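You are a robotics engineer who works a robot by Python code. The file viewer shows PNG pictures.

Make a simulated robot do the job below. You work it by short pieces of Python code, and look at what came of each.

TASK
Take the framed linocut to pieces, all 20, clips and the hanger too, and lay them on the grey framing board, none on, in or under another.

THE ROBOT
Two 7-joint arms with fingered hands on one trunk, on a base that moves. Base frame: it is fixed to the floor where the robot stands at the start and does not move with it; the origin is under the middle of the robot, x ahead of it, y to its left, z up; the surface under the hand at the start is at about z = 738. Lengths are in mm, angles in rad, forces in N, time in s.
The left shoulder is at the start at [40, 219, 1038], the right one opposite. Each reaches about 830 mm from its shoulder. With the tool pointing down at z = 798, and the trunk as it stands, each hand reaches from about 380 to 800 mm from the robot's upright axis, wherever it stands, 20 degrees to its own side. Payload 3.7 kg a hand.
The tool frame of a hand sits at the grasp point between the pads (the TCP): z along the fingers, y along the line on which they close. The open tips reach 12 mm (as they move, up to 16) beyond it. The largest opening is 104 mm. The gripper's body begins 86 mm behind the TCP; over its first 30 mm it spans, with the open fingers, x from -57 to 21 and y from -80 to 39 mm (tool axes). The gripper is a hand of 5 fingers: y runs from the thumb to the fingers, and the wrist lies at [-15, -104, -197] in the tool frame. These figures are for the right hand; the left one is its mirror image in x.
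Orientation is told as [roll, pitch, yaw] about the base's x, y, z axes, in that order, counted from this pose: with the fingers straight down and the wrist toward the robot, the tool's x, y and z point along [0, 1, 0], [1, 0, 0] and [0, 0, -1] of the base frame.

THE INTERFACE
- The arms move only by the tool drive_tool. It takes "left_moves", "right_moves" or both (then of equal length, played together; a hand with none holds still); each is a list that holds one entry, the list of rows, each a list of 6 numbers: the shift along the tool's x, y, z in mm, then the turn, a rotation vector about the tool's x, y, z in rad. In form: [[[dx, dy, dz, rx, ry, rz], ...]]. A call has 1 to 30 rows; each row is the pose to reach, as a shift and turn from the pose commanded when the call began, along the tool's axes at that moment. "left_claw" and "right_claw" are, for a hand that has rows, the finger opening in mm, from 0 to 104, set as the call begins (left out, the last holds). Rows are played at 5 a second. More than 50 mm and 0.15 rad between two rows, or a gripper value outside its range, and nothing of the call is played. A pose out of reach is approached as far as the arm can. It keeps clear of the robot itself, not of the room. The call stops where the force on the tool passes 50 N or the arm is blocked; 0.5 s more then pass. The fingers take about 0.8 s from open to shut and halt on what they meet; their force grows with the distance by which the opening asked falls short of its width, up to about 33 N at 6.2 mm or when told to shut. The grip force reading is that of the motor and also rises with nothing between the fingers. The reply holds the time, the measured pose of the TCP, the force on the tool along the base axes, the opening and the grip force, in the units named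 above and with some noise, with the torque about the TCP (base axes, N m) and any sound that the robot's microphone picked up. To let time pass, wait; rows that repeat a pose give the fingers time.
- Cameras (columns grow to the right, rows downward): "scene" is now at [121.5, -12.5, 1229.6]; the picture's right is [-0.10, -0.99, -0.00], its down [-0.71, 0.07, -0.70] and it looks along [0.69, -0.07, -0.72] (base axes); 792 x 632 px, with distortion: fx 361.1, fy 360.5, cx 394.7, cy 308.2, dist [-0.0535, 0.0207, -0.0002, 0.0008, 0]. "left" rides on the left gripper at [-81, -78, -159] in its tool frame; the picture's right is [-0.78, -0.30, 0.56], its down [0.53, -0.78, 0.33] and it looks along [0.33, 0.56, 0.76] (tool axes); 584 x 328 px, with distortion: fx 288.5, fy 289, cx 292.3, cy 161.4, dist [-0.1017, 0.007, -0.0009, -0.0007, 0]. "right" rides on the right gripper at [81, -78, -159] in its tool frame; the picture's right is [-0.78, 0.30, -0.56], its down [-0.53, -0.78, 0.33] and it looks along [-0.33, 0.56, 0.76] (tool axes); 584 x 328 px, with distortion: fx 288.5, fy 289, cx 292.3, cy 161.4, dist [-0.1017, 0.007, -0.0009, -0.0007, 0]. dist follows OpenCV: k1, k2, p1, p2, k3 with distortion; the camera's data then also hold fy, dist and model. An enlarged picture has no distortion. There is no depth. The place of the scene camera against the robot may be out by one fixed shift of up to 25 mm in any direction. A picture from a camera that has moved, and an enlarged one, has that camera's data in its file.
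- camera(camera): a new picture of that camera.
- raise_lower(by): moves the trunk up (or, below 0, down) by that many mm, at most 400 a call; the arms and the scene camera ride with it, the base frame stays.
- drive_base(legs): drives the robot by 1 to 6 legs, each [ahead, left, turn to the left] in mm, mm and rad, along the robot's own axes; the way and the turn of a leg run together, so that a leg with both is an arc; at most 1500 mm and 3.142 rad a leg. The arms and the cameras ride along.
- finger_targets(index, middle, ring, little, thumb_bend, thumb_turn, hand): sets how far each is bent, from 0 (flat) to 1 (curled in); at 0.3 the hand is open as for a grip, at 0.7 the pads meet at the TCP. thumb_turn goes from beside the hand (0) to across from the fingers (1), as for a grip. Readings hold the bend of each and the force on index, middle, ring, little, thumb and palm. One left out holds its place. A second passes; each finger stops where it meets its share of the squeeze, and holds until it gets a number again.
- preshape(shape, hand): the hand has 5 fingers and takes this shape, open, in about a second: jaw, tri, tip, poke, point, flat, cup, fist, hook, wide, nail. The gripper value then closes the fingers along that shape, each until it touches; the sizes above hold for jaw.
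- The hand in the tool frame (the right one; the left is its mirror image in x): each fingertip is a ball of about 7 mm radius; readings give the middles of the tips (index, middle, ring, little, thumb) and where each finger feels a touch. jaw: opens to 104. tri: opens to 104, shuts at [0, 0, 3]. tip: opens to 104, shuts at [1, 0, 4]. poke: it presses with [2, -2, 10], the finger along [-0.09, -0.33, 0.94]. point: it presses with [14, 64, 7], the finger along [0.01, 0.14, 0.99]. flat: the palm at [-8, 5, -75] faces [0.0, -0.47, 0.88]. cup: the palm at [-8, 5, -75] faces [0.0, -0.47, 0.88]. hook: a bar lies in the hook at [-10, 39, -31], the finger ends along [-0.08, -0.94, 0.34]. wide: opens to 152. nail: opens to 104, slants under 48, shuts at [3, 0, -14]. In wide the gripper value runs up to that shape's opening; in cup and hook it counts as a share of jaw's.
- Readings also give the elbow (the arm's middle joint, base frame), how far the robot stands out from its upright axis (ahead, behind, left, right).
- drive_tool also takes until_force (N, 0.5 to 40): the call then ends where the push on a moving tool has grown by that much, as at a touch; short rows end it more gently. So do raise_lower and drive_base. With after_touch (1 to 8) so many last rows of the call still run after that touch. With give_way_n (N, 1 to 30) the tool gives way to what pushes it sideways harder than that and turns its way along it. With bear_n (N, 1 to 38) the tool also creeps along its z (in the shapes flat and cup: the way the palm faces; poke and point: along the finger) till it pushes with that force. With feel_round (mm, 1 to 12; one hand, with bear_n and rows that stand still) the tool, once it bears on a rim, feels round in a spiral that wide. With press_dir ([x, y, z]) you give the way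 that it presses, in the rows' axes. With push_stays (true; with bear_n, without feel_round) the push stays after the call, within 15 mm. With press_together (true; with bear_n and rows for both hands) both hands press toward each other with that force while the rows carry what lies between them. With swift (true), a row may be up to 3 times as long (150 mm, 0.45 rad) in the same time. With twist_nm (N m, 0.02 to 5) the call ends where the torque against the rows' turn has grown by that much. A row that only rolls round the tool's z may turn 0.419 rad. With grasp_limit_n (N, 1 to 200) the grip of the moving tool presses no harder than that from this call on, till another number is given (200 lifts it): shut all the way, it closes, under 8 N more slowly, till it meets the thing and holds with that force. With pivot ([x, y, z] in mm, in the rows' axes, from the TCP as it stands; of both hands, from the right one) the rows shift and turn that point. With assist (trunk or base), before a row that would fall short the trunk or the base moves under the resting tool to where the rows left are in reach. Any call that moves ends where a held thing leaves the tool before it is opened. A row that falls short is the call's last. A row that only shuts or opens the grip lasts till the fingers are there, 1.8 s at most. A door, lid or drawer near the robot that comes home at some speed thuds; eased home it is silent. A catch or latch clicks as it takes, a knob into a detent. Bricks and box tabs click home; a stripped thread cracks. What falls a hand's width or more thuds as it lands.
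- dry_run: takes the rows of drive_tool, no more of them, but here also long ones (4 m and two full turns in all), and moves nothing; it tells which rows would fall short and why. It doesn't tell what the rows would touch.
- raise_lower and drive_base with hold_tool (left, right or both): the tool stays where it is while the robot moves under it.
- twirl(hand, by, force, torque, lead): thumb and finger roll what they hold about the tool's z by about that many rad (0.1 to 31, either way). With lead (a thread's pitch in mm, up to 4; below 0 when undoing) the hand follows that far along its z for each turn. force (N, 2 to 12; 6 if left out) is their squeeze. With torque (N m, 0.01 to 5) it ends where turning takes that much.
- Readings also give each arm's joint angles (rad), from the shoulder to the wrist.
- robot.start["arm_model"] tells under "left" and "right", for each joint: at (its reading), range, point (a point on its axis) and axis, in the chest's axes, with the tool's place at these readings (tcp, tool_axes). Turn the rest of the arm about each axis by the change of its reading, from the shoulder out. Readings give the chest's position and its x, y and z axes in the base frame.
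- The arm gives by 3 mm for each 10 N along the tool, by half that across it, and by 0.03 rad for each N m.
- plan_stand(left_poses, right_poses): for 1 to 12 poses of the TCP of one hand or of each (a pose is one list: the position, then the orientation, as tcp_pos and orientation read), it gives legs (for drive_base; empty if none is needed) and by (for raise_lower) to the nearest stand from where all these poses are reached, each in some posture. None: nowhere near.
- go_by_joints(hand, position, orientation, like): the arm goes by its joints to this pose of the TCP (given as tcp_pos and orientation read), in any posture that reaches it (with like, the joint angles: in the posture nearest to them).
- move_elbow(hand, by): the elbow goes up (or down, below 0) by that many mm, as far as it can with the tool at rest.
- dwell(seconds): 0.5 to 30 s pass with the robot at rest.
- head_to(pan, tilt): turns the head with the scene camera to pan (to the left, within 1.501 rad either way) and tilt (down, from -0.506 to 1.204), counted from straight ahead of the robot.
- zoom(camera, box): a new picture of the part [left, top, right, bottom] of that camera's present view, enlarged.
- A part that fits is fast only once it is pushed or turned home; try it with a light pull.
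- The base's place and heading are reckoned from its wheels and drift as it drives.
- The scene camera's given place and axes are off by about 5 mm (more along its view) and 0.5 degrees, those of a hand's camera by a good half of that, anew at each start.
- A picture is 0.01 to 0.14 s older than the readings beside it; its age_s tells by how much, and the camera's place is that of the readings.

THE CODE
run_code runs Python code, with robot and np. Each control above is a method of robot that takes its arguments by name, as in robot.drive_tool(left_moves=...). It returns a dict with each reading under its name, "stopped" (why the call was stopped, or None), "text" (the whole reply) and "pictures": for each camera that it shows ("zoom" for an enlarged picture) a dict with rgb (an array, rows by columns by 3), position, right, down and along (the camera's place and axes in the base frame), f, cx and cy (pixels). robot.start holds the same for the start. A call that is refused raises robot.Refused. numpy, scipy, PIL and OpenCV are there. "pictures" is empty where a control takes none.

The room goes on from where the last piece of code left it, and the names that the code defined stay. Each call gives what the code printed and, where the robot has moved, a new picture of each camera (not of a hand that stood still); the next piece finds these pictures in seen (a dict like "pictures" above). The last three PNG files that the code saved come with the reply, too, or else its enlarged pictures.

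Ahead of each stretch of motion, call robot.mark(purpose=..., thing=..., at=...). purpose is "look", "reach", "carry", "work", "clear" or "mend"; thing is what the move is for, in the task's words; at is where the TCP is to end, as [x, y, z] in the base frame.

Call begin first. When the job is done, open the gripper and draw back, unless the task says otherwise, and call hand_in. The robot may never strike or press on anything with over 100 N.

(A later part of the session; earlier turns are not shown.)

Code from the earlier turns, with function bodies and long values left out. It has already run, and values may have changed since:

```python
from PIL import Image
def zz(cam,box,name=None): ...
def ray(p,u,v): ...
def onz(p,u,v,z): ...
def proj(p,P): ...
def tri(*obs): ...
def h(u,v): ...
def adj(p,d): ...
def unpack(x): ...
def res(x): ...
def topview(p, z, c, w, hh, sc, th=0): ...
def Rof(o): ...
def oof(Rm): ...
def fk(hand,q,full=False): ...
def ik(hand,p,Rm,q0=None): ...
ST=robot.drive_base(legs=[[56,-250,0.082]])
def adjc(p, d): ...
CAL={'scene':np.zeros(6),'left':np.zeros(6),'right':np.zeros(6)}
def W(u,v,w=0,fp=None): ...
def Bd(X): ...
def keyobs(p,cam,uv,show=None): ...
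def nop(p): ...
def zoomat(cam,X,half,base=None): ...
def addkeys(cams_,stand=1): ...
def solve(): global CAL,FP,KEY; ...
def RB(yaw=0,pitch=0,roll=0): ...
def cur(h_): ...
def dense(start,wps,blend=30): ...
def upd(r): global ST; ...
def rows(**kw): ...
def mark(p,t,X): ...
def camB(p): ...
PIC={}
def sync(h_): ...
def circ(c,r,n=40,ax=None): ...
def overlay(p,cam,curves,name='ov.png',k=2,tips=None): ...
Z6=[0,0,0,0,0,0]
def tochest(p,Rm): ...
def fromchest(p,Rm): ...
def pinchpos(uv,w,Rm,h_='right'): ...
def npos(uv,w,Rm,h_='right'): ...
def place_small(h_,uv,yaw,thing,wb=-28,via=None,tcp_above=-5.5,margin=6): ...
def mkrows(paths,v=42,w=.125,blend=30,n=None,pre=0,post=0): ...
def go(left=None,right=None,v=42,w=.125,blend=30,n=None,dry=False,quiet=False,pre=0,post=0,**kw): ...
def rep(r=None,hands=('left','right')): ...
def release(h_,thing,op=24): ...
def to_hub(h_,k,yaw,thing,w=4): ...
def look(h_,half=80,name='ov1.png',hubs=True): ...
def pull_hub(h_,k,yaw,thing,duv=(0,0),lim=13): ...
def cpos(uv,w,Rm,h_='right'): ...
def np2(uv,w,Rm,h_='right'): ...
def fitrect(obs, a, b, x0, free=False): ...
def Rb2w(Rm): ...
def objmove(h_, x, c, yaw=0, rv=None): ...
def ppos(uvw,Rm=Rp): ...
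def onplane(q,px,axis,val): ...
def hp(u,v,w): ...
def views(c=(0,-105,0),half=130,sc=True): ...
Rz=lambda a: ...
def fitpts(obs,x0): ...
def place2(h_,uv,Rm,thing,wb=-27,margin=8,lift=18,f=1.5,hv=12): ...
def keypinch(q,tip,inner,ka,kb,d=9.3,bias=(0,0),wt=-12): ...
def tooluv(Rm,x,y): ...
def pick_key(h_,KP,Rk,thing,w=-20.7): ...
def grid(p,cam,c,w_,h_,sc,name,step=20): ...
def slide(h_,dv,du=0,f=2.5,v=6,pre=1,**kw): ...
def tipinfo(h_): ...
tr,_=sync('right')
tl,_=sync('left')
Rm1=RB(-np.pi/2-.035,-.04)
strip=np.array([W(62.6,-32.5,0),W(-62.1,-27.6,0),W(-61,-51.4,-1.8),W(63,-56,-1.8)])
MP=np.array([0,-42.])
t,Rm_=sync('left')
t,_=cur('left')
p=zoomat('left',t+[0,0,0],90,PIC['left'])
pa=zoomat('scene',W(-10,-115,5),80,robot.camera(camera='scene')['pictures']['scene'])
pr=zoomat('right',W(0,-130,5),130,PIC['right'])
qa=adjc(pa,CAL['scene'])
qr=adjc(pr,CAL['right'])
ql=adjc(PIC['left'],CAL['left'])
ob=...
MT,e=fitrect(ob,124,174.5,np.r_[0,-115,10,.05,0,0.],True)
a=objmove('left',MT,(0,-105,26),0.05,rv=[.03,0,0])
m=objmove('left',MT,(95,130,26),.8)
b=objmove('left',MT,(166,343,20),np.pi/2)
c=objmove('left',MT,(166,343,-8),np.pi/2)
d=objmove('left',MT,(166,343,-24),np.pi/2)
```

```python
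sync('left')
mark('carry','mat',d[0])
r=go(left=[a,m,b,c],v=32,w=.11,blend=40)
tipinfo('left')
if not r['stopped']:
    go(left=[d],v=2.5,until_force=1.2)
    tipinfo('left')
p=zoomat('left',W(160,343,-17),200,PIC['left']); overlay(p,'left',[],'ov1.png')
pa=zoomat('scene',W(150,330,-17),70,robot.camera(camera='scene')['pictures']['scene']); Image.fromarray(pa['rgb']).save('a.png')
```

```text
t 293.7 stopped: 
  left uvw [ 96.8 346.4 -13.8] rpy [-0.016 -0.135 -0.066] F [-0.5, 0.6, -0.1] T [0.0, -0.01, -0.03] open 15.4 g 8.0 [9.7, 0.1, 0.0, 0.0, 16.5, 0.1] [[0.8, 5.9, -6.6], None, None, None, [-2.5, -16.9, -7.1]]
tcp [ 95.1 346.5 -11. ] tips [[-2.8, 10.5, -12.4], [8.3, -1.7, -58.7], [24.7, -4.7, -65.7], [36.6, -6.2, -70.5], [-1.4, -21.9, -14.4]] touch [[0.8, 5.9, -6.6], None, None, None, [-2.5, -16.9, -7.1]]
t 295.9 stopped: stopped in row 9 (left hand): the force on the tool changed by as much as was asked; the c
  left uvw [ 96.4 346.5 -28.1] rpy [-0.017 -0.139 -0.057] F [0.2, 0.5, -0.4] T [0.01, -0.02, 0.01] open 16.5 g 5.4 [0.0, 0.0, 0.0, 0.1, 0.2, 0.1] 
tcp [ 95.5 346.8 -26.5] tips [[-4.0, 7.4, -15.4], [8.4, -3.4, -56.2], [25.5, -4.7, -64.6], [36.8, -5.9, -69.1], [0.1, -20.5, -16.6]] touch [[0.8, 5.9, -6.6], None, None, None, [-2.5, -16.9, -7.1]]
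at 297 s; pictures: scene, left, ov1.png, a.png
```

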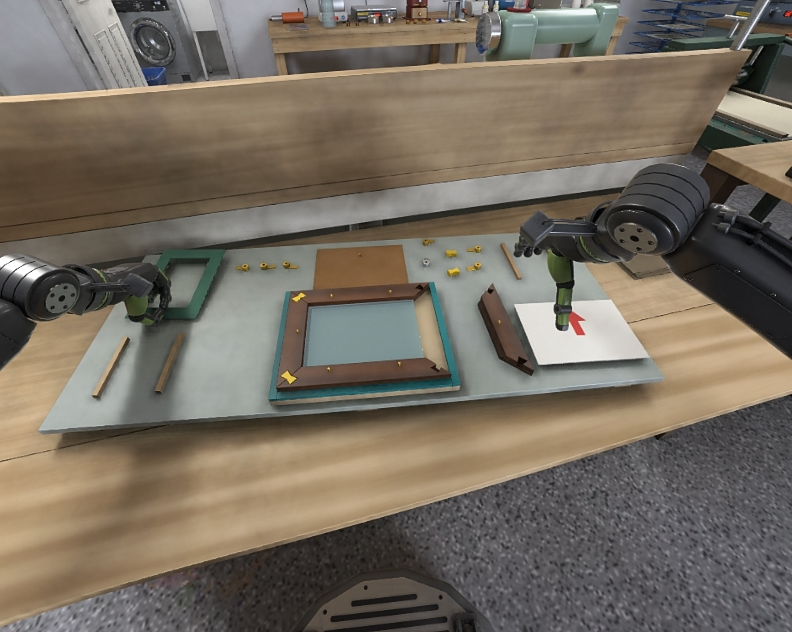

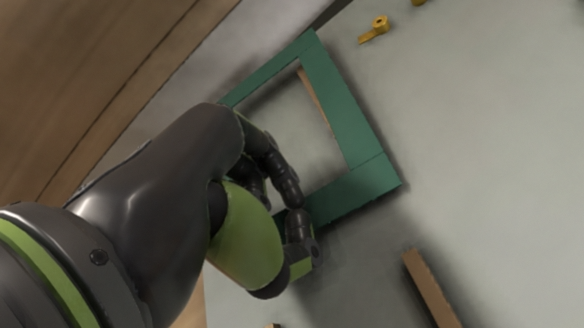

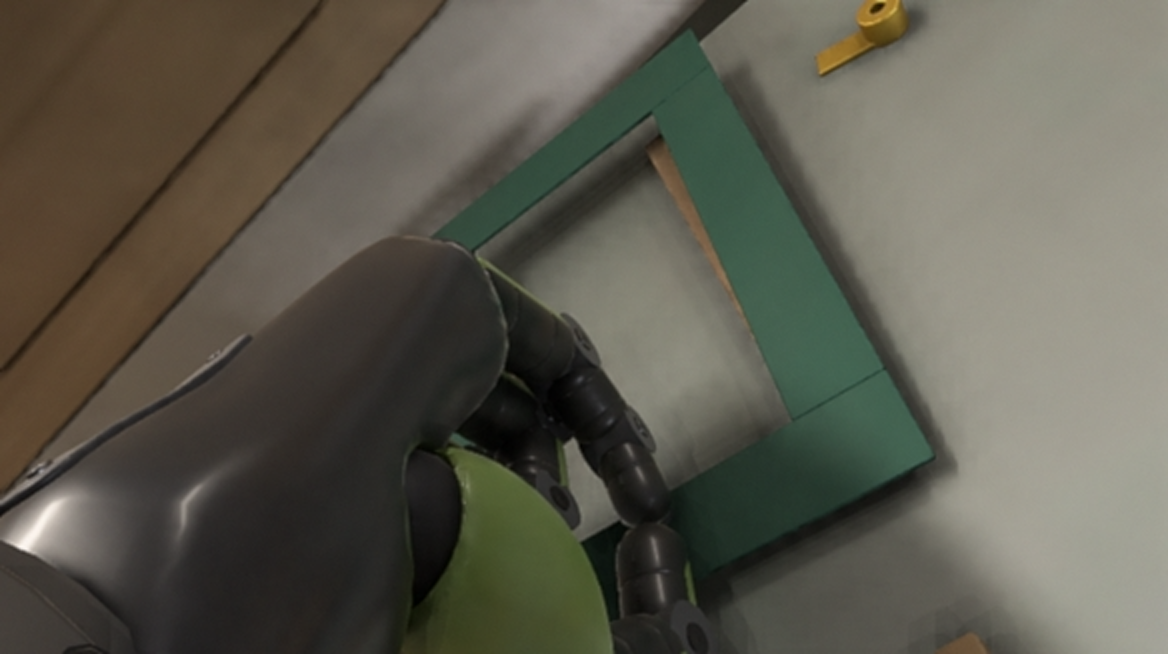

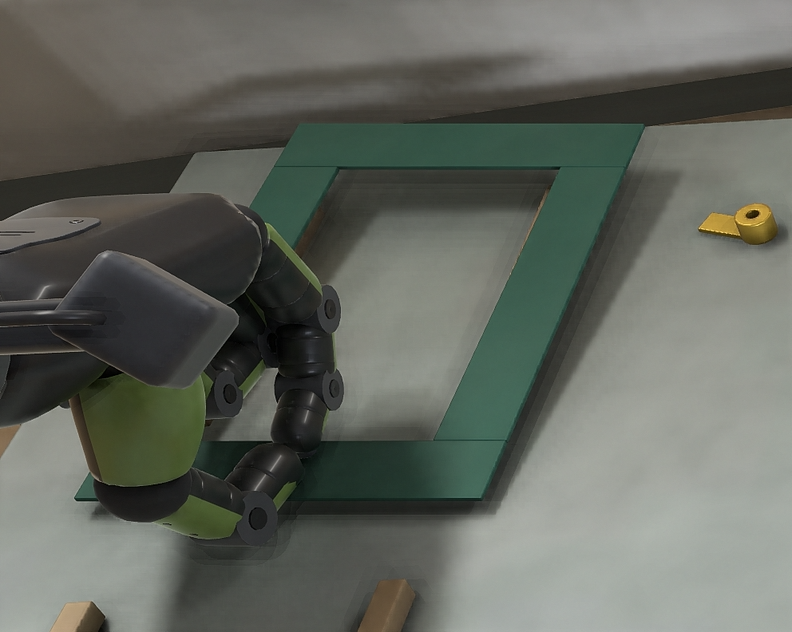

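```python
tl,_=sync('left'); tr,_=sync('right')
mark('clear','mat',tl+[0,0,14])
go(left=[(tl+[0,0,14],None)],v=8)
tl,_=sync('left')
Rq=RB(-np.pi/2,-.06)
mark('reach','left short rail',np2((0,105.5),-6,Rq,'left'))
go(left=[(tl+[0,0,40],None),(np2((0,105.5),40,Rq,'left'),Rq),(np2((0,105.5),12,Rq,'left'),Rq)],right=[(W(0,-4,50),RB(0)),(W(0,-4,7),RB(0))],blend=30,left_claw=42,right_claw=150)
sync('right')
mark('work','long rails (hold them down)',W(0,-4,-7))
go(right=[(W(0,-4,-12),RB(0))],v=3,until_force=3)
rows(right_moves=[[Z6]*4],bear_n=12,push_stays=True)
t,_=sync('left'); p=zoomat('left',t+[0,0,0],130,PIC['left'])
rail=np.array([W(64,89.7),W(-64,89.7),W(-96,121.5),W(96,121.5),W(64,89.7)])
overlay(p,'left',[rail],'ov1.png',tips='left')
sync('right'); p=zoomat('right',W(0,105,0),130,PIC['right']); overlay(p,'right',[rail],'ov2.png',tips='left')
pa=zoomat('scene',W(150,330,-17),70,robot.camera(camera='scene')['pictures']['scene']); Image.fromarray(pa['rgb']).save('a.png')
```

```text
t 297.4 stopped: 
  left uvw [ 97.5 347.4 -14.5] rpy [-0.018 -0.14  -0.06 ] F [0.5, -0.5, 0.4] T [0.05, 0.0, -0.01] open 0.1 g 7.5 [0.0, 0.1, 0.1, 0.1, 0.0, 0.0] 
t 301.8 stopped: 
  left uvw [  4.2 104.2   5.7] rpy [-0.003 -0.067 -1.571] F [0.0, -0.9, 0.0] T [-0.04, 0.0, -0.01] open 42.0 g 0.1 [0.1, 0.0, 0.1, 0.1, 0.1, 0.0] 
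  right uvw [-2.1 -4.8  7.3] rpy [0.003 0.002 0.002] F [-0.3, 0.0, -0.1] T [-0.02, 0.01, 0.0] open 149.4 g 0.1 [0.1, 0.1, 0.0, 0.1, 0.0, 0.0] 
t 303.8 stopped: stopped in row 8 (right hand): the force on the tool changed by as much as was asked; the 
  right uvw [ 1.6 -2.5 -6.3] rpy [ 0.001 -0.005  0.001] F [0.1, -0.1, 0.8] T [-0.01, -0.04, 0.0] open 149.4 g 0.1 [0.0, 0.9, 0.0, 0.0, 0.2, 0.0] [None, [-10.2, 87.5, -5.1], None, None, None]
t 305.1 stopped: 
  right uvw [ 1.3 -1.2 -8.5] rpy [-0.004 -0.017  0.   ] F [-1.8, 0.2, 13.3] T [-0.03, -0.17, -0.07] open 151.1 g 0.1 [0.1, 7.0, 0.0, 0.1, 5.2, 0.0] [None, [-8.5, 87.1, -5.9], None, None, [-0.2, -84.1, -8.8]]
  > right_mean force: [-0.82, -0.53, 8.55]
at 305 s; pictures: scene, right, left, ov1.png, ov2.png, a.png
```

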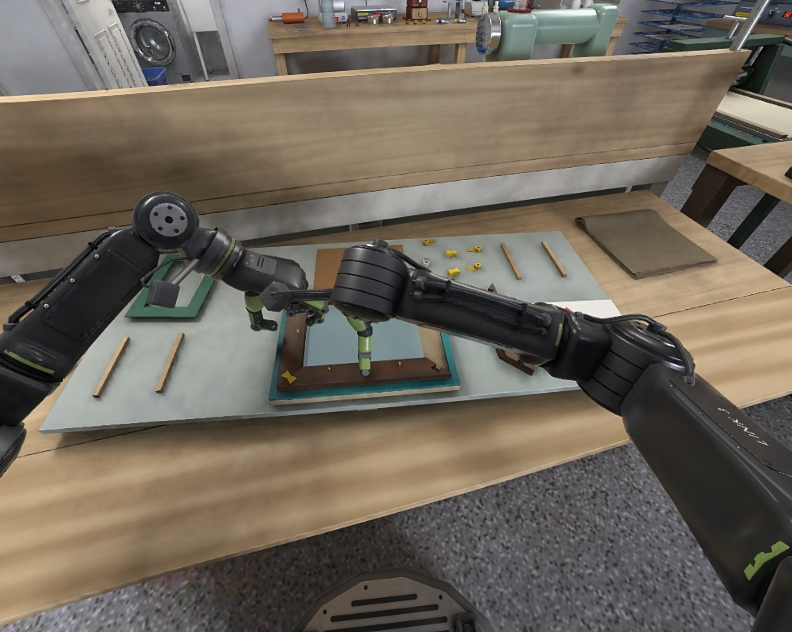

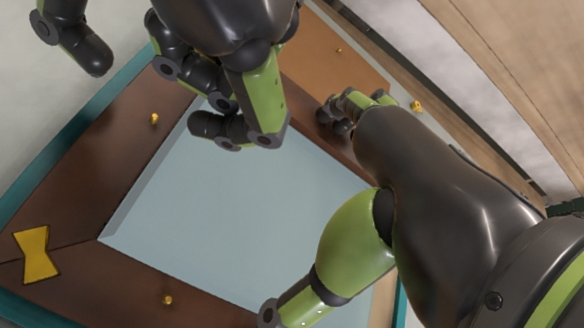

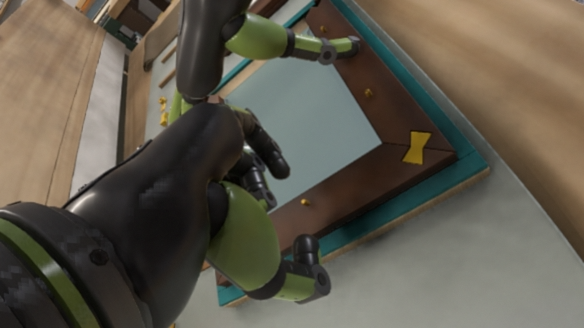

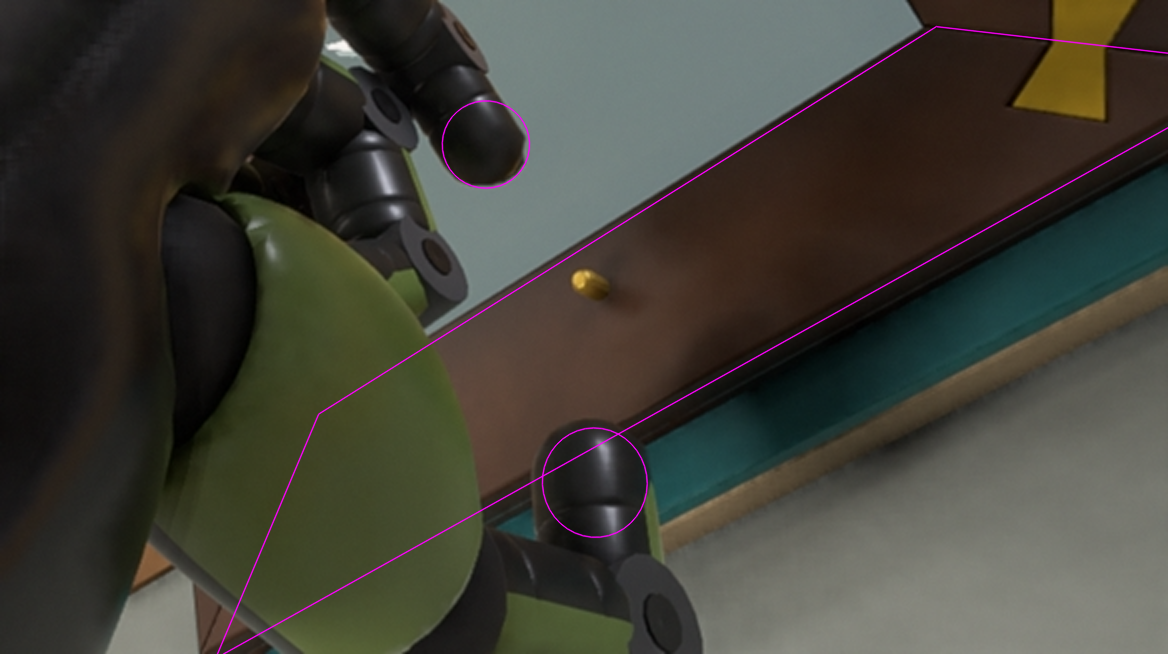

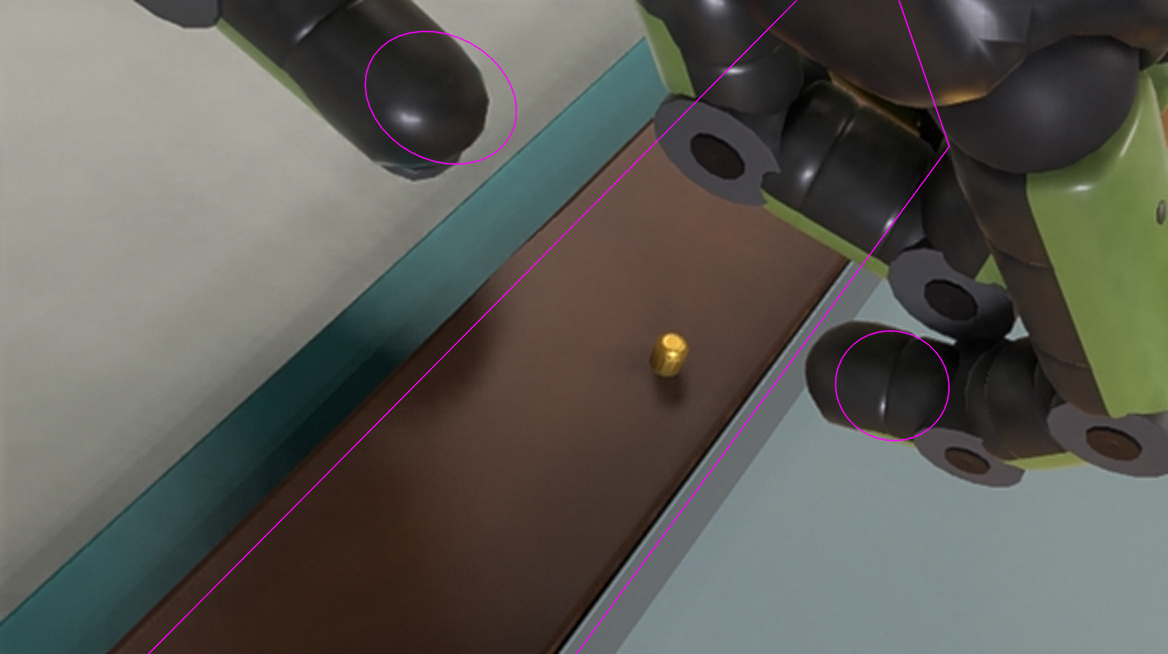

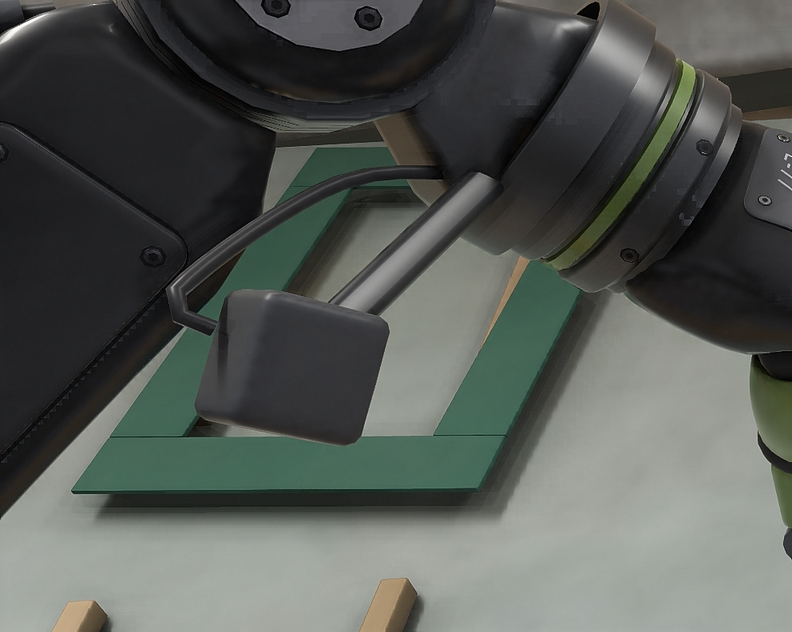

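```python
ps=robot.camera(camera='scene')['pictures']['scene']
Image.fromarray(ps['rgb']).resize((1584,1264),Image.BICUBIC).save('s.png')
sync('left');sync('right')
Image.fromarray(PIC['left']['rgb']).resize((1168,656),Image.BICUBIC).save('l.png')
Image.fromarray(PIC['right']['rgb']).resize((1168,656),Image.BICUBIC).save('r.png')
rep()
print(robot.start['text'][:3000] if 'text' in robot.start else robot.start.keys())
```

```text
t 305.1 stopped: 
  left uvw [  4.3 104.5   6.1] rpy [-0.   -0.07 -1.57] F [-1.0, 0.7, 0.0] T [-0.01, 0.01, 0.01] open 42.0 g 0.0 [0.1, 0.1, 0.0, 0.1, 0.0, 0.0] [[0.8, 5.9, -6.6], None, None, None, [-2.5, -16.9, -7.1]]
  right uvw [ 0.5 -0.6 -6.7] rpy [-0.003 -0.016  0.   ] F [-1.8, 0.2, 13.3] T [-0.03, -0.17, -0.07] open 151.1 g 0.1 [0.1, 7.0, 0.0, 0.1, 5.2, 0.0] [None, [-8.5, 87.1, -5.9], None, None, [-0.2, -84.1, -8.8]]
  > left_mean force: [0.07, -0.26, 0.01]
  > right_mean force: [-0.82, -0.53, 8.55]
clock: 0.0
left_tcp_pos: [590.5, -2.5, 1051.0]
left_orientation: [0.001, 0.003, 0.0]
left_ft_force: [0.1, 0.0, 0.1]
left_ft_torque: [0.01, 0.04, 0.02]
left_opening: 103.8
left_gripper_force: 0.0
left_shape: jaw
left_bend: [0.3, 0.3, 0.3, 0.3, 0.3, 0.97]
left_finger forces: [0.0, 0.1, 0.0, 0.0, 0.0, 0.0]
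left_fingertips: [[-6.0, 57.4, 3.0], [11.4, 59.0, 4.6], [27.7, 60.1, 0.3], [43.2, 56.4, -19.5], [-0.2, -59.2, 2.5]]
left_joint angles: [1.644, 0.026, -0.883, 1.159, 0.75, -1.834, 0.808]
left_elbow: [355.9, 212.8, 1073.9]
right_tcp_pos: [384.5, -364.6, 1091.1]
right_orientation: [0.002, 0.001, 0.0]
right_ft_force: [0.7, 0.5, 0.5]
right_ft_torque: [-0.02, -0.01, 0.01]
right_opening: 103.8
right_gripper_force: 0.0
right_shape: jaw
right_bend: [0.3, 0.3, 0.3, 0.3, 0.3, 0.97]
right_finger forces: [0.1, 0.0, 0.1, 0.1, 0.1, 0.1]
right_fingertips: [[6.1, 57.7, 3.0], [-10.7, 58.4, 4.0], [-28.0, 59.6, 0.1], [-43.5, 57.2, -18.5], [0.0, -58.9, 2.6]]
right_joint angles: [0.185, 2.04, 0.377, 1.927, 1.927, -1.314, 0.503]
right_elbow: [27.8, -497.5, 1190.8]
trunk travel left (down, up): [-275.0, 196.0]
robot x, y, heading: [-1.2, -2.5, 0.001]
stands out: [666.0, 409.0, 286.0, 578.0]
chest position: [0.9, -1.9, 1037.4]
chest axes: [[1.0, 0.0, -0.0012], [0.0, 1.0, 0.0019], [0.0012, -0.0019, 1.0]]
head pan, tilt: [-0.101, 0.799]
at 305 s; pictures: s.png, l.png, r.png
```

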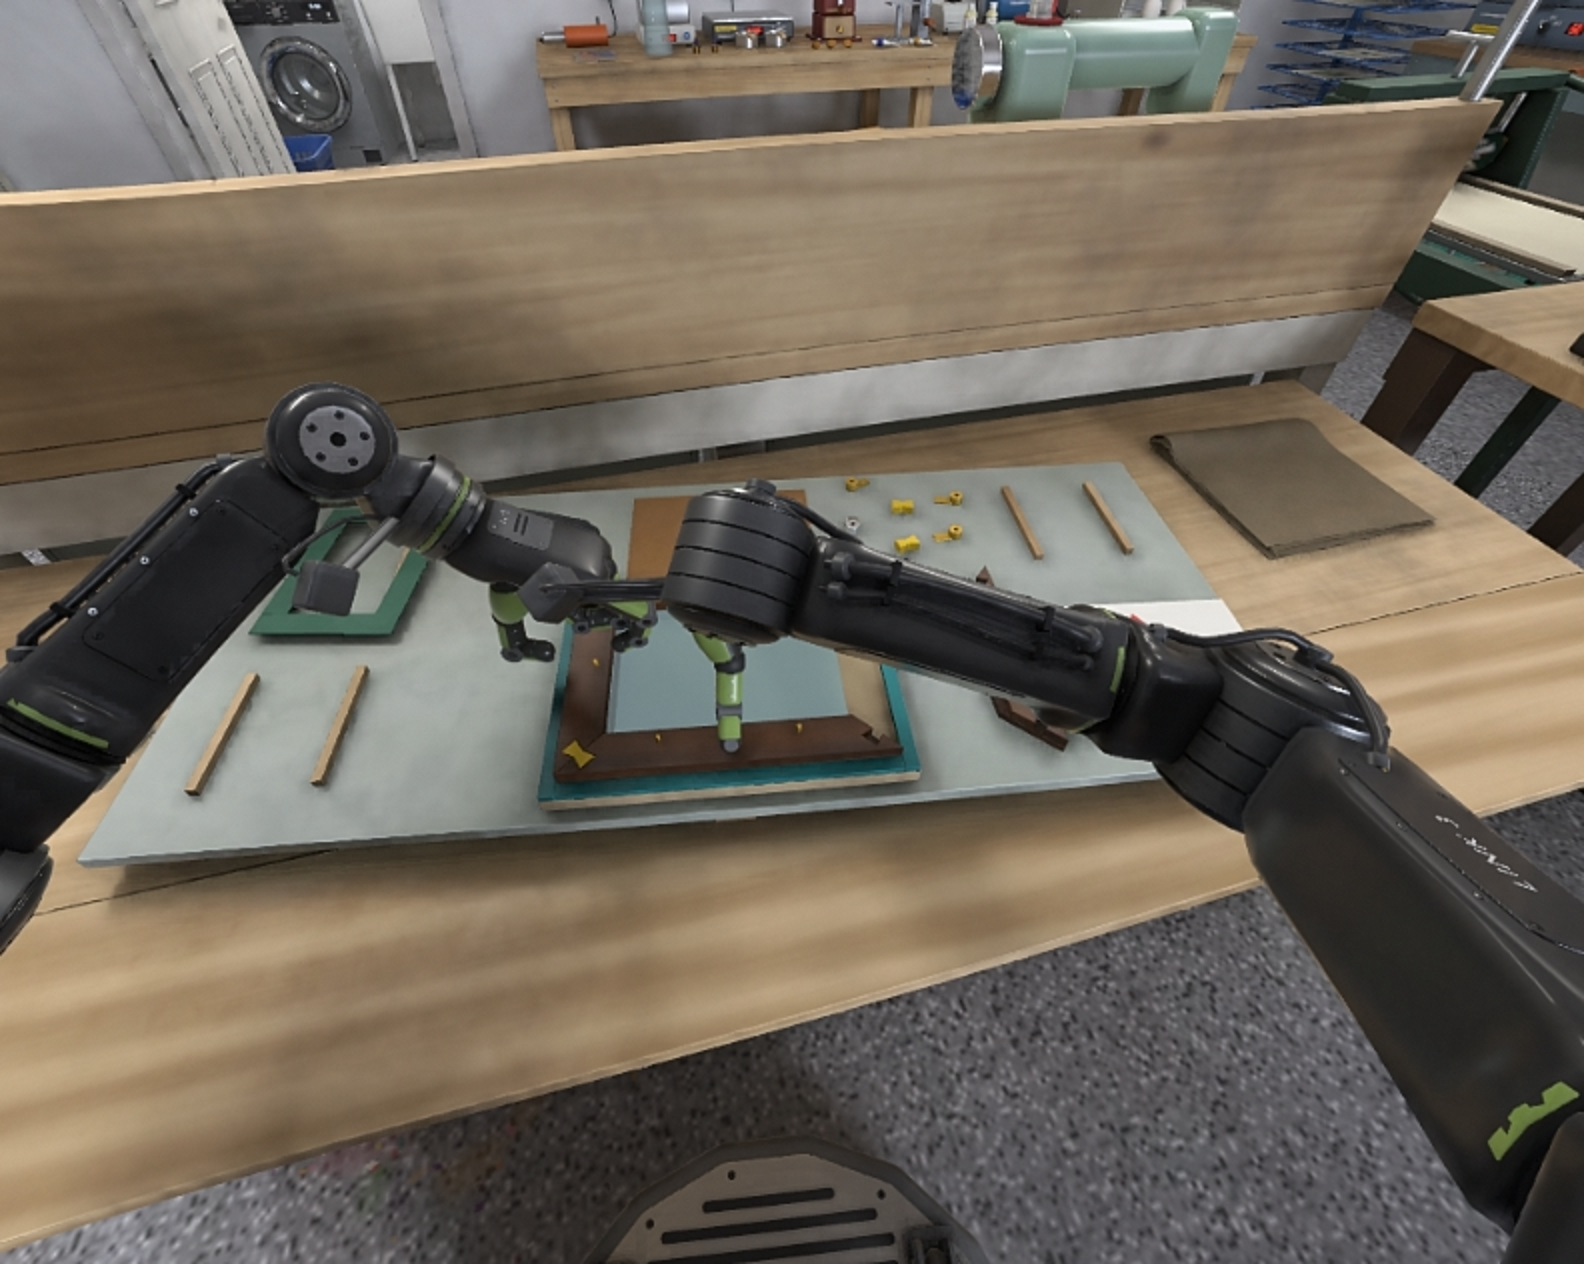

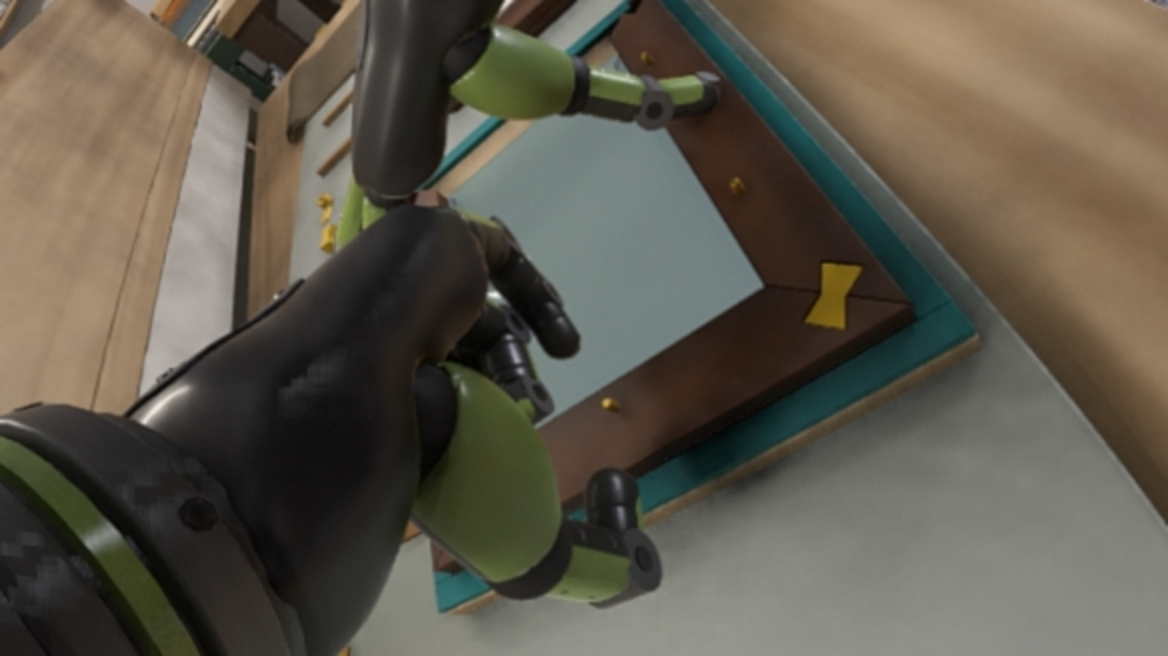

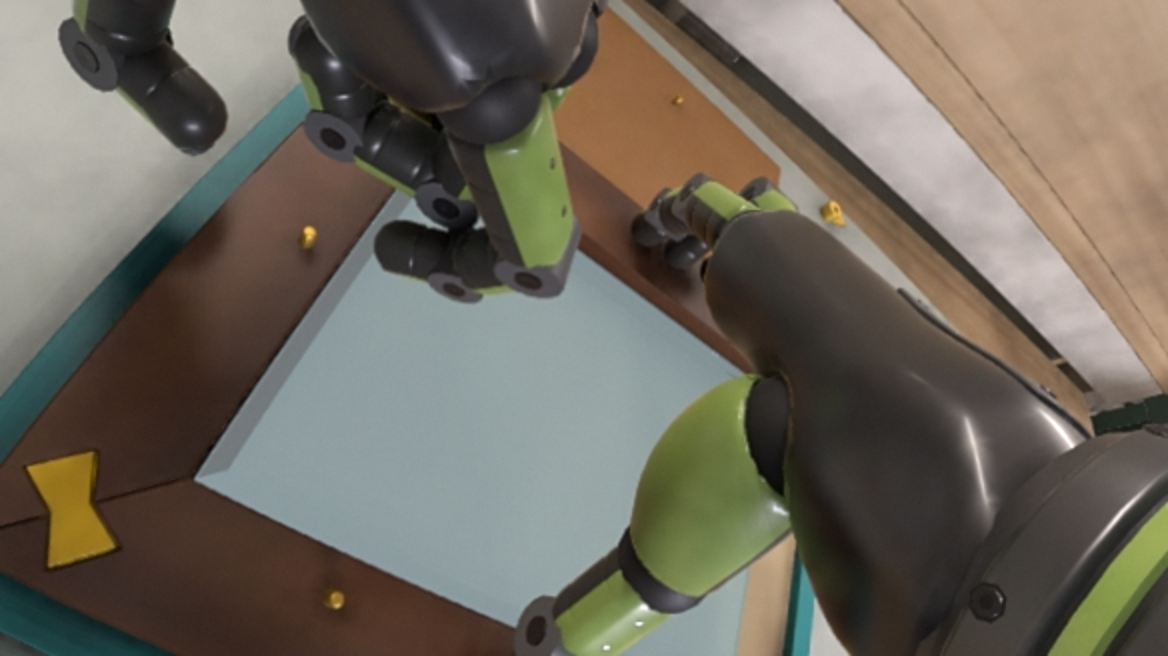

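```python
z1=zz('right',[60,160,220,280]); z2=zz('right',[300,228,440,328]); z3=zz('scene',[395,315,465,385])
Image.fromarray(z1['rgb']).save('z1.png');Image.fromarray(z2['rgb']).save('z2.png');Image.fromarray(z3['rgb']).save('z3.png')
print(z1['rgb'].shape,z3['rgb'].shape)
```

```text
(327, 584, 3) (632, 792, 3)
at 305 s; pictures: z1.png, z2.png, z3.png
```

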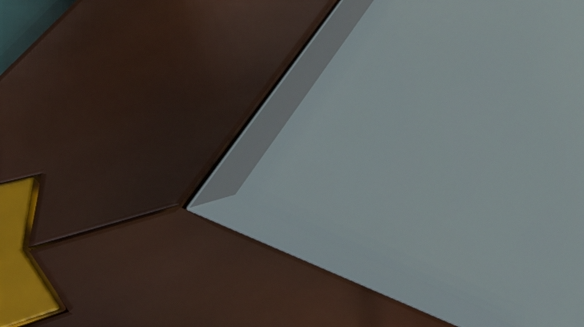

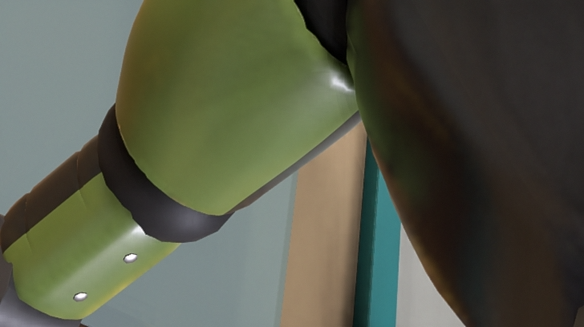

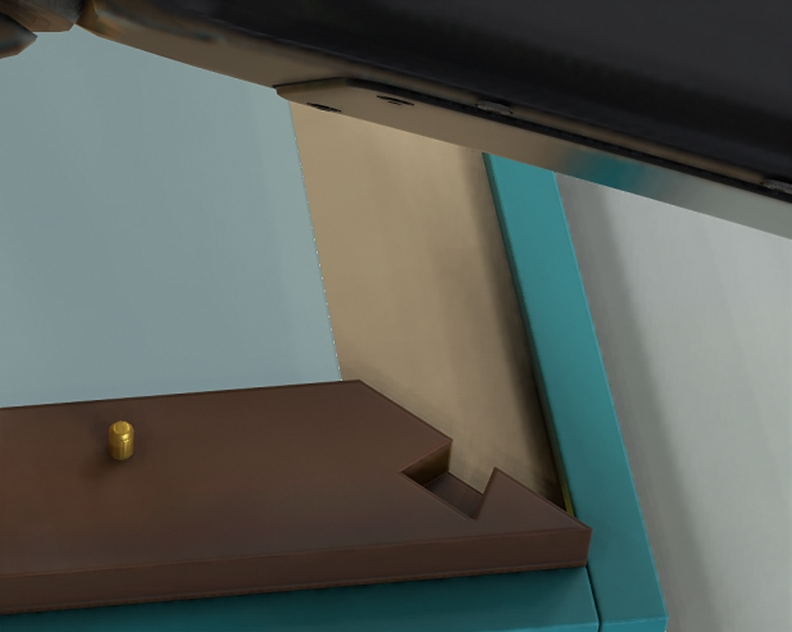

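```python
p0=robot.start['pictures']['scene']
Image.fromarray(p0['rgb']).resize((1584,1264),Image.BICUBIC).save('s0.png')
z1=zz('scene',[115,240,235,336]); z2=zz('scene',[400,225,500,305])
Image.fromarray(z1['rgb']).save('z1.png');Image.fromarray(z2['rgb']).save('z2.png')
import os,glob
print([ (f,os.path.getmtime(f)) for f in glob.glob('*.png')])
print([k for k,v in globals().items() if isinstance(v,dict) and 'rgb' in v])
```

```text
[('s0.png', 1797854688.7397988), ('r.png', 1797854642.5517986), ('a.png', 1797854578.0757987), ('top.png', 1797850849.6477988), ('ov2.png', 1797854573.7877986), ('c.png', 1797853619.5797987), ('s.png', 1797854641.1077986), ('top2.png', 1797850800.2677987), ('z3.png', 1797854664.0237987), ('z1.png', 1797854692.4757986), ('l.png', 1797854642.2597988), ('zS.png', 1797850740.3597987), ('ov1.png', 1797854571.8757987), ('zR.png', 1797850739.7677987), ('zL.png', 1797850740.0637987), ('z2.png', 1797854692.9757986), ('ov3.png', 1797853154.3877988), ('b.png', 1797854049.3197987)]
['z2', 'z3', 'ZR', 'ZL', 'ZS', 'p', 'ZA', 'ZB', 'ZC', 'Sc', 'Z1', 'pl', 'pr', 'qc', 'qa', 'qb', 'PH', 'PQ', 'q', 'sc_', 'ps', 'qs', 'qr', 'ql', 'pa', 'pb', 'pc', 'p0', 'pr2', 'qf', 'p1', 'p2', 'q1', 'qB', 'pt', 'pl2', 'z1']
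at 305 s; pictures: s0.png, z1.png, z2.png
```

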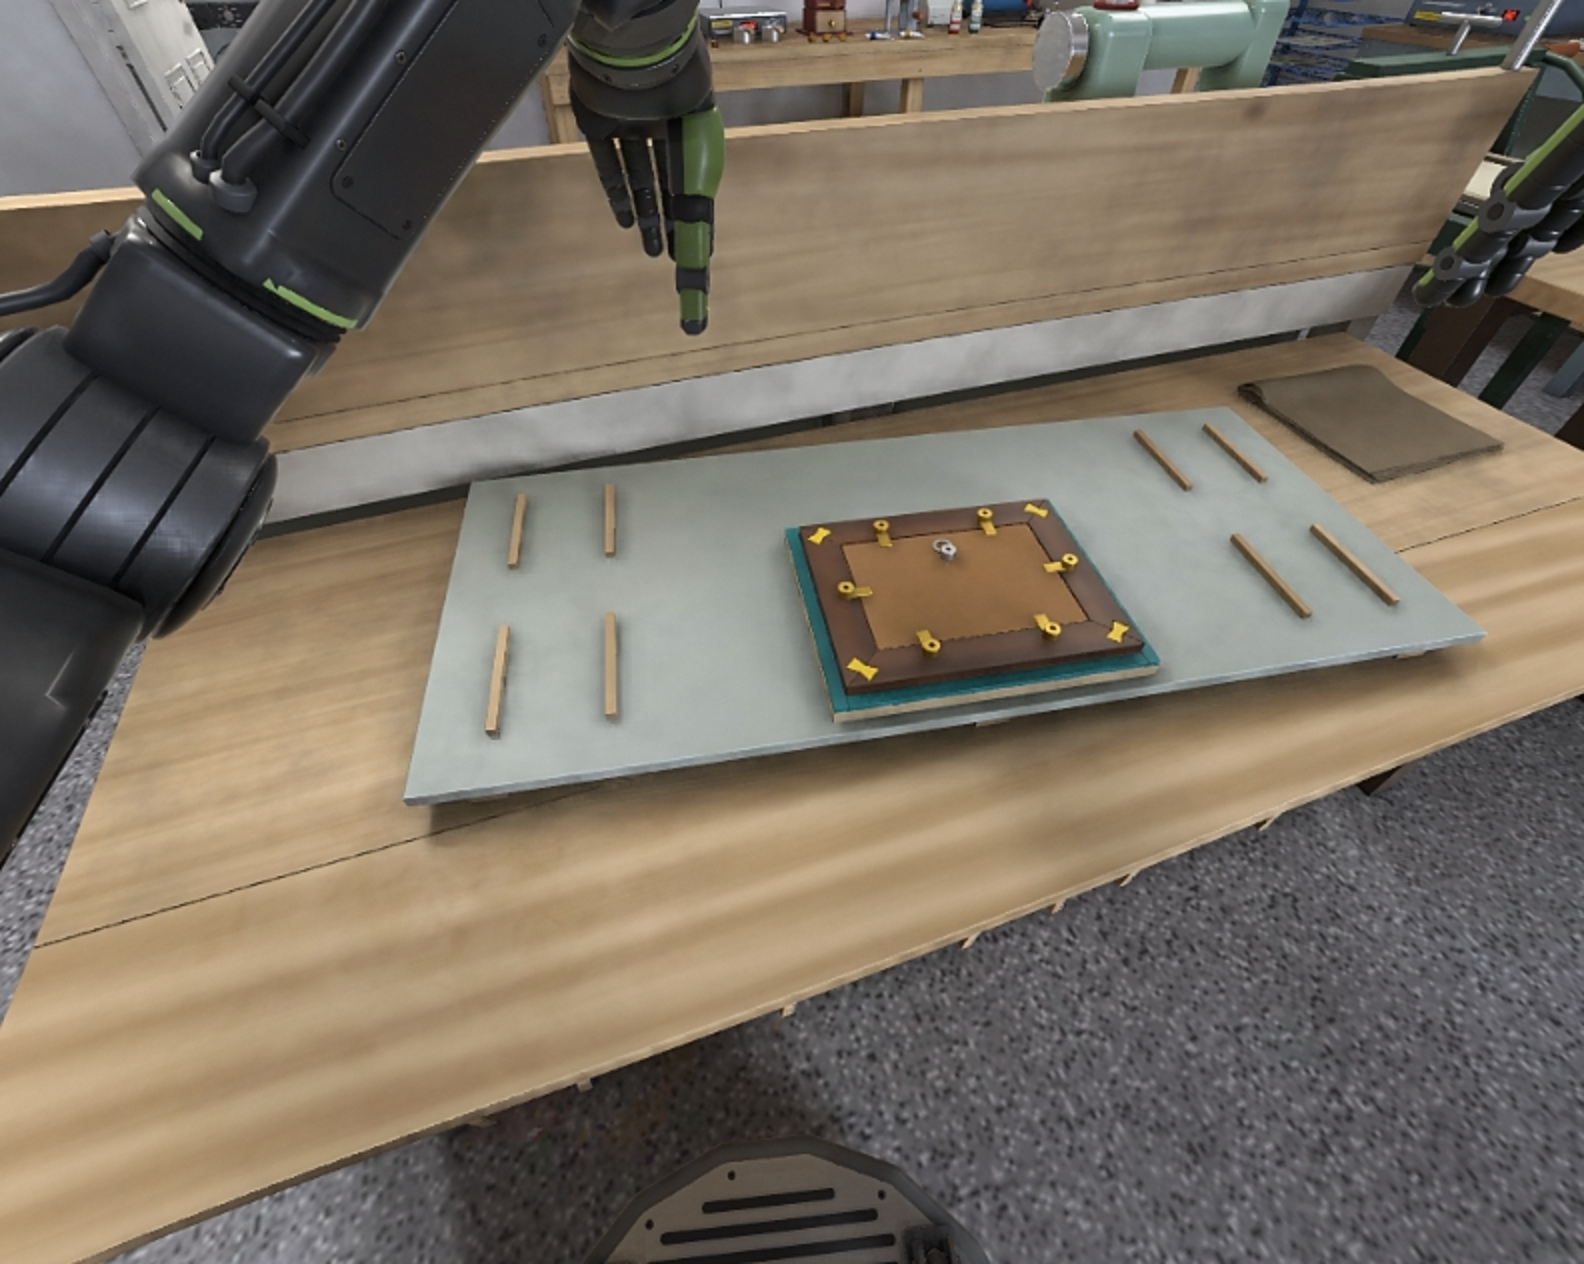

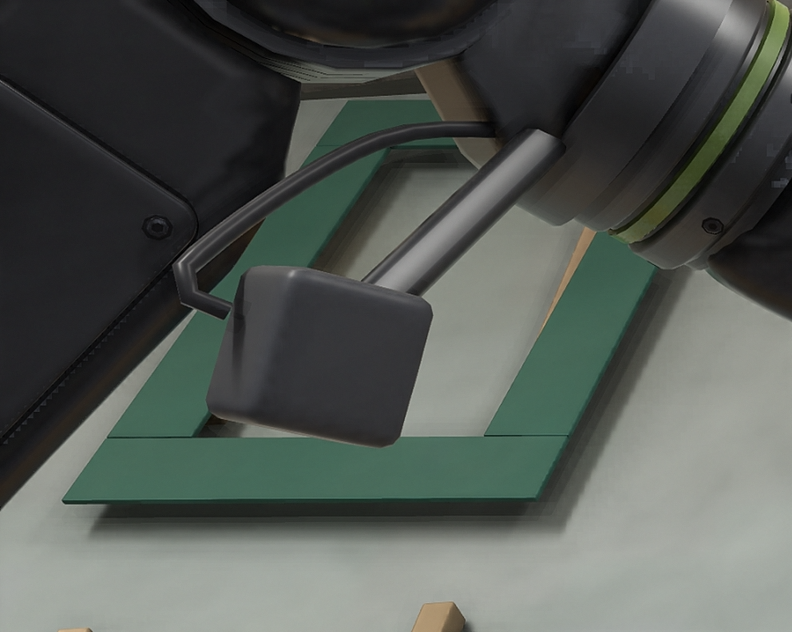

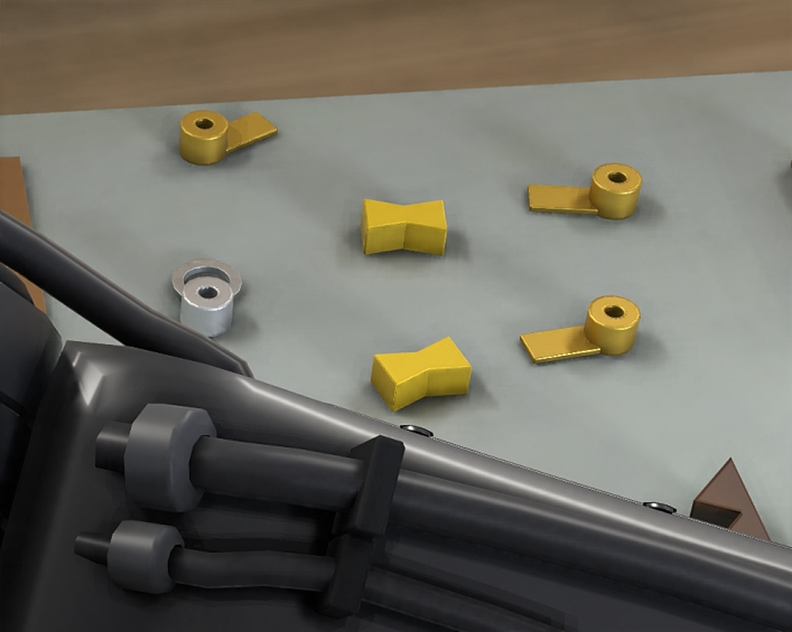

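```python
sync('left')
tg=np2((0,105),-8.5,Rq,'left')
mark('reach','left short rail',np2((0,105),-6.5,Rq,'left'))
r=go(left=[(tg,Rq)],v=4,until_force=3)
t,Rm_=sync('left'); print(Bd(t+Rm_@np.array([-3.1,-.8,-5.8])))
p=zoomat('left',W(0,105,0),80,PIC['left']); overlay(p,'left',[],'ov1.png')
sync('right');p=zoomat('right',W(0,95,0),80,PIC['right']); overlay(p,'right',[],'ov2.png')
```

```text
t 307.7 stopped: 
  left uvw [  4.8 104.6 -15.1] rpy [-0.002 -0.059 -1.57 ] F [0.0, -0.2, 1.2] T [-0.03, -0.03, -0.02] open 41.7 g 0.0 [0.7, 0.1, 0.1, 0.1, 0.0, 0.0] [[-5.0, 24.9, -6.1], None, None, None, None]
[  0.523 105.188 -10.353]
at 308 s; pictures: scene, left, ov1.png, ov2.png
```

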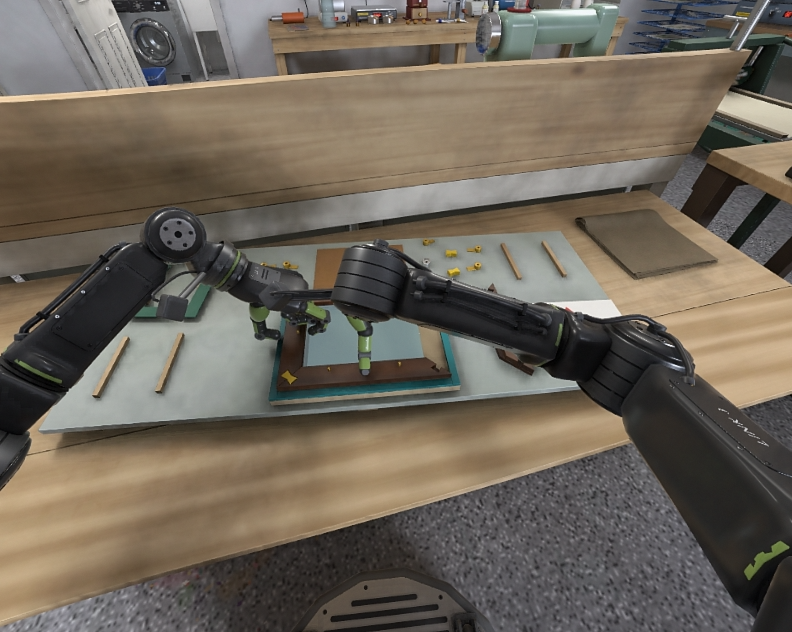

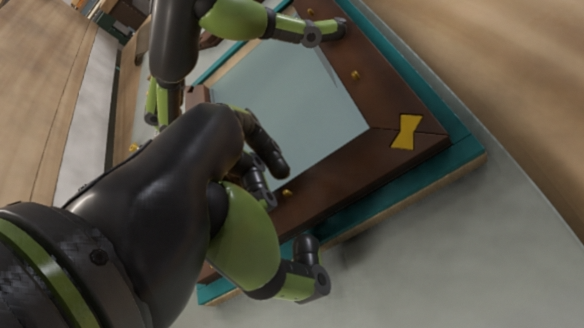

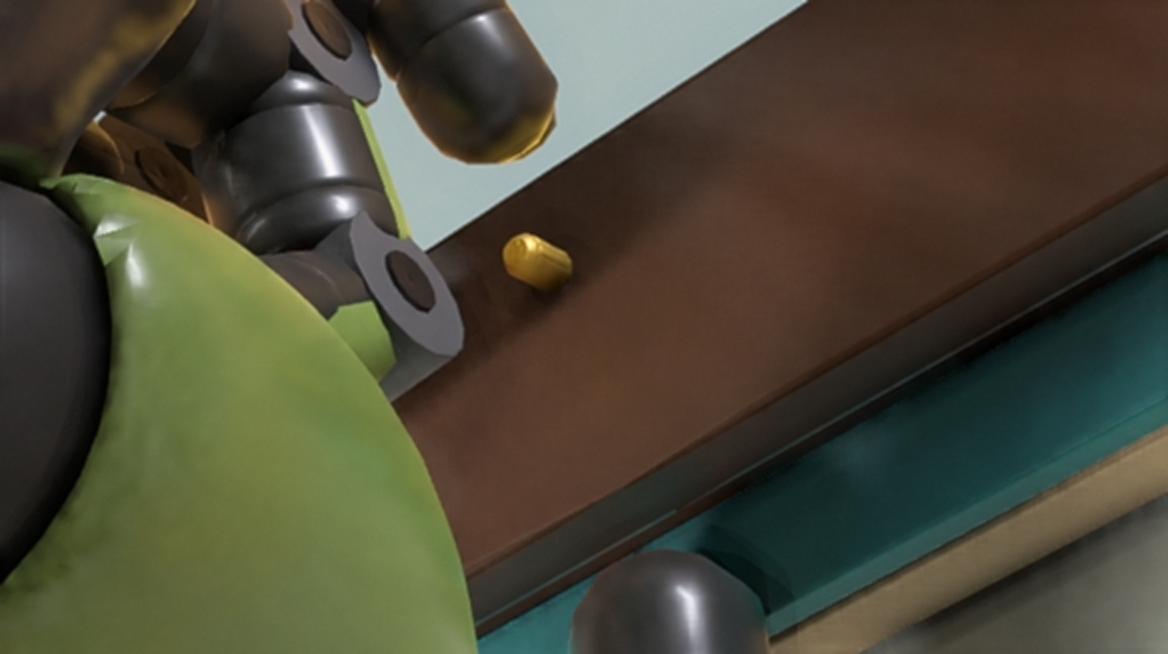

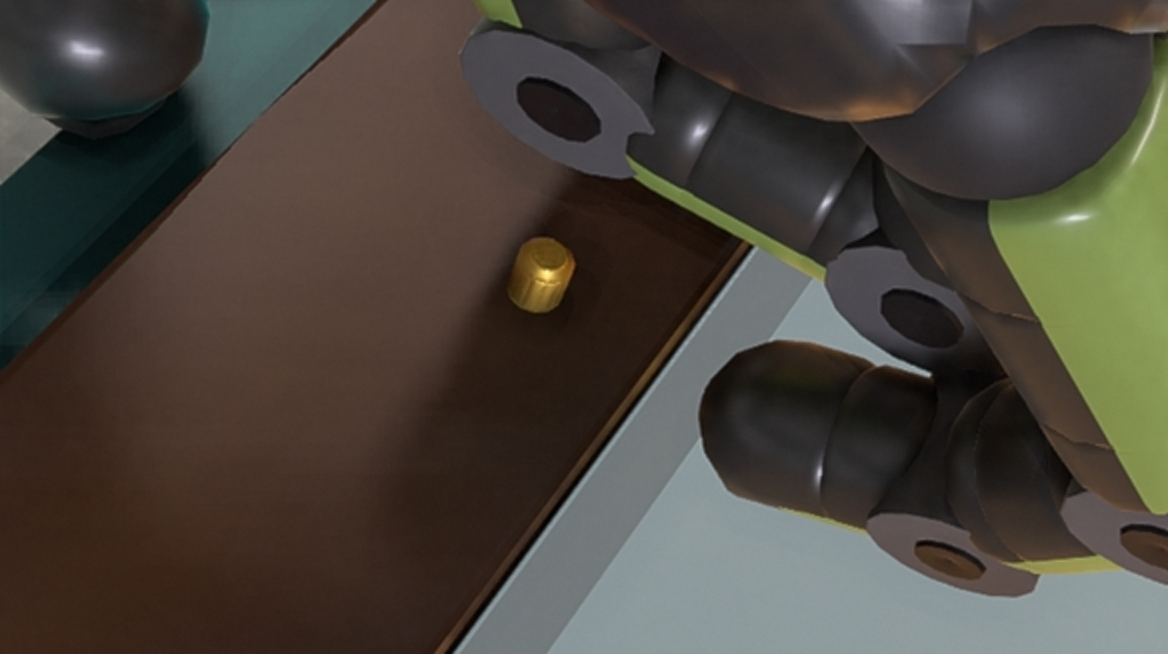

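```python
t,_=sync('left'); mark('work','left short rail',t+[0,0,12])
r=rows(left_moves=[[Z6]],left_claw=0,grasp_limit_n=25,bear_n=2)
t,_=sync('left'); print(Bd(t))
if 24<ST['left_opening']<38:
    r=go(left=[(t+[0,0,12.5],Rq)],v=2.5,until_force=8)
    t,_=sync('left'); print(Bd(t))
z1=zz('scene',[265,345,325,393]);Image.fromarray(z1['rgb']).save('z1.png')
sync('right');p=zoomat('right',W(-70,100,5),80,PIC['right']); overlay(p,'right',[],'ov2.png')
p=zoomat('left',W(-70,100,5),80,PIC['left']); overlay(p,'left',[],'ov1.png')
```

```text
t 309.6 stopped: 
  left uvw [  4.7 104.6 -15.4] rpy [ 0.    -0.057 -1.571] F [-0.3, 0.3, 3.1] T [0.1, -0.01, -0.03] open 28.3 g 25.1 [21.8, 0.0, 0.0, 0.1, 21.4, 0.0] [[1.8, 15.9, -10.9], None, None, None, [1.3, -16.3, -8.3]]
[  3.65  104.025 -16.42 ]
t 311.2 stopped: 
  left uvw [  5.3 104.1  -4.5] rpy [ 0.001 -0.059 -1.569] F [-1.1, -0.1, -0.2] T [0.0, 0.02, -0.02] open 27.3 g 25.3 [22.4, 0.0, 0.1, 0.1, 20.0, 0.0] [[-0.1, 16.1, -10.0], None, None, None, [1.7, -15.5, -8.2]]
[  3.857 104.778  -3.716]
at 311 s; pictures: scene, left, z1.png, ov2.png, ov1.png
```

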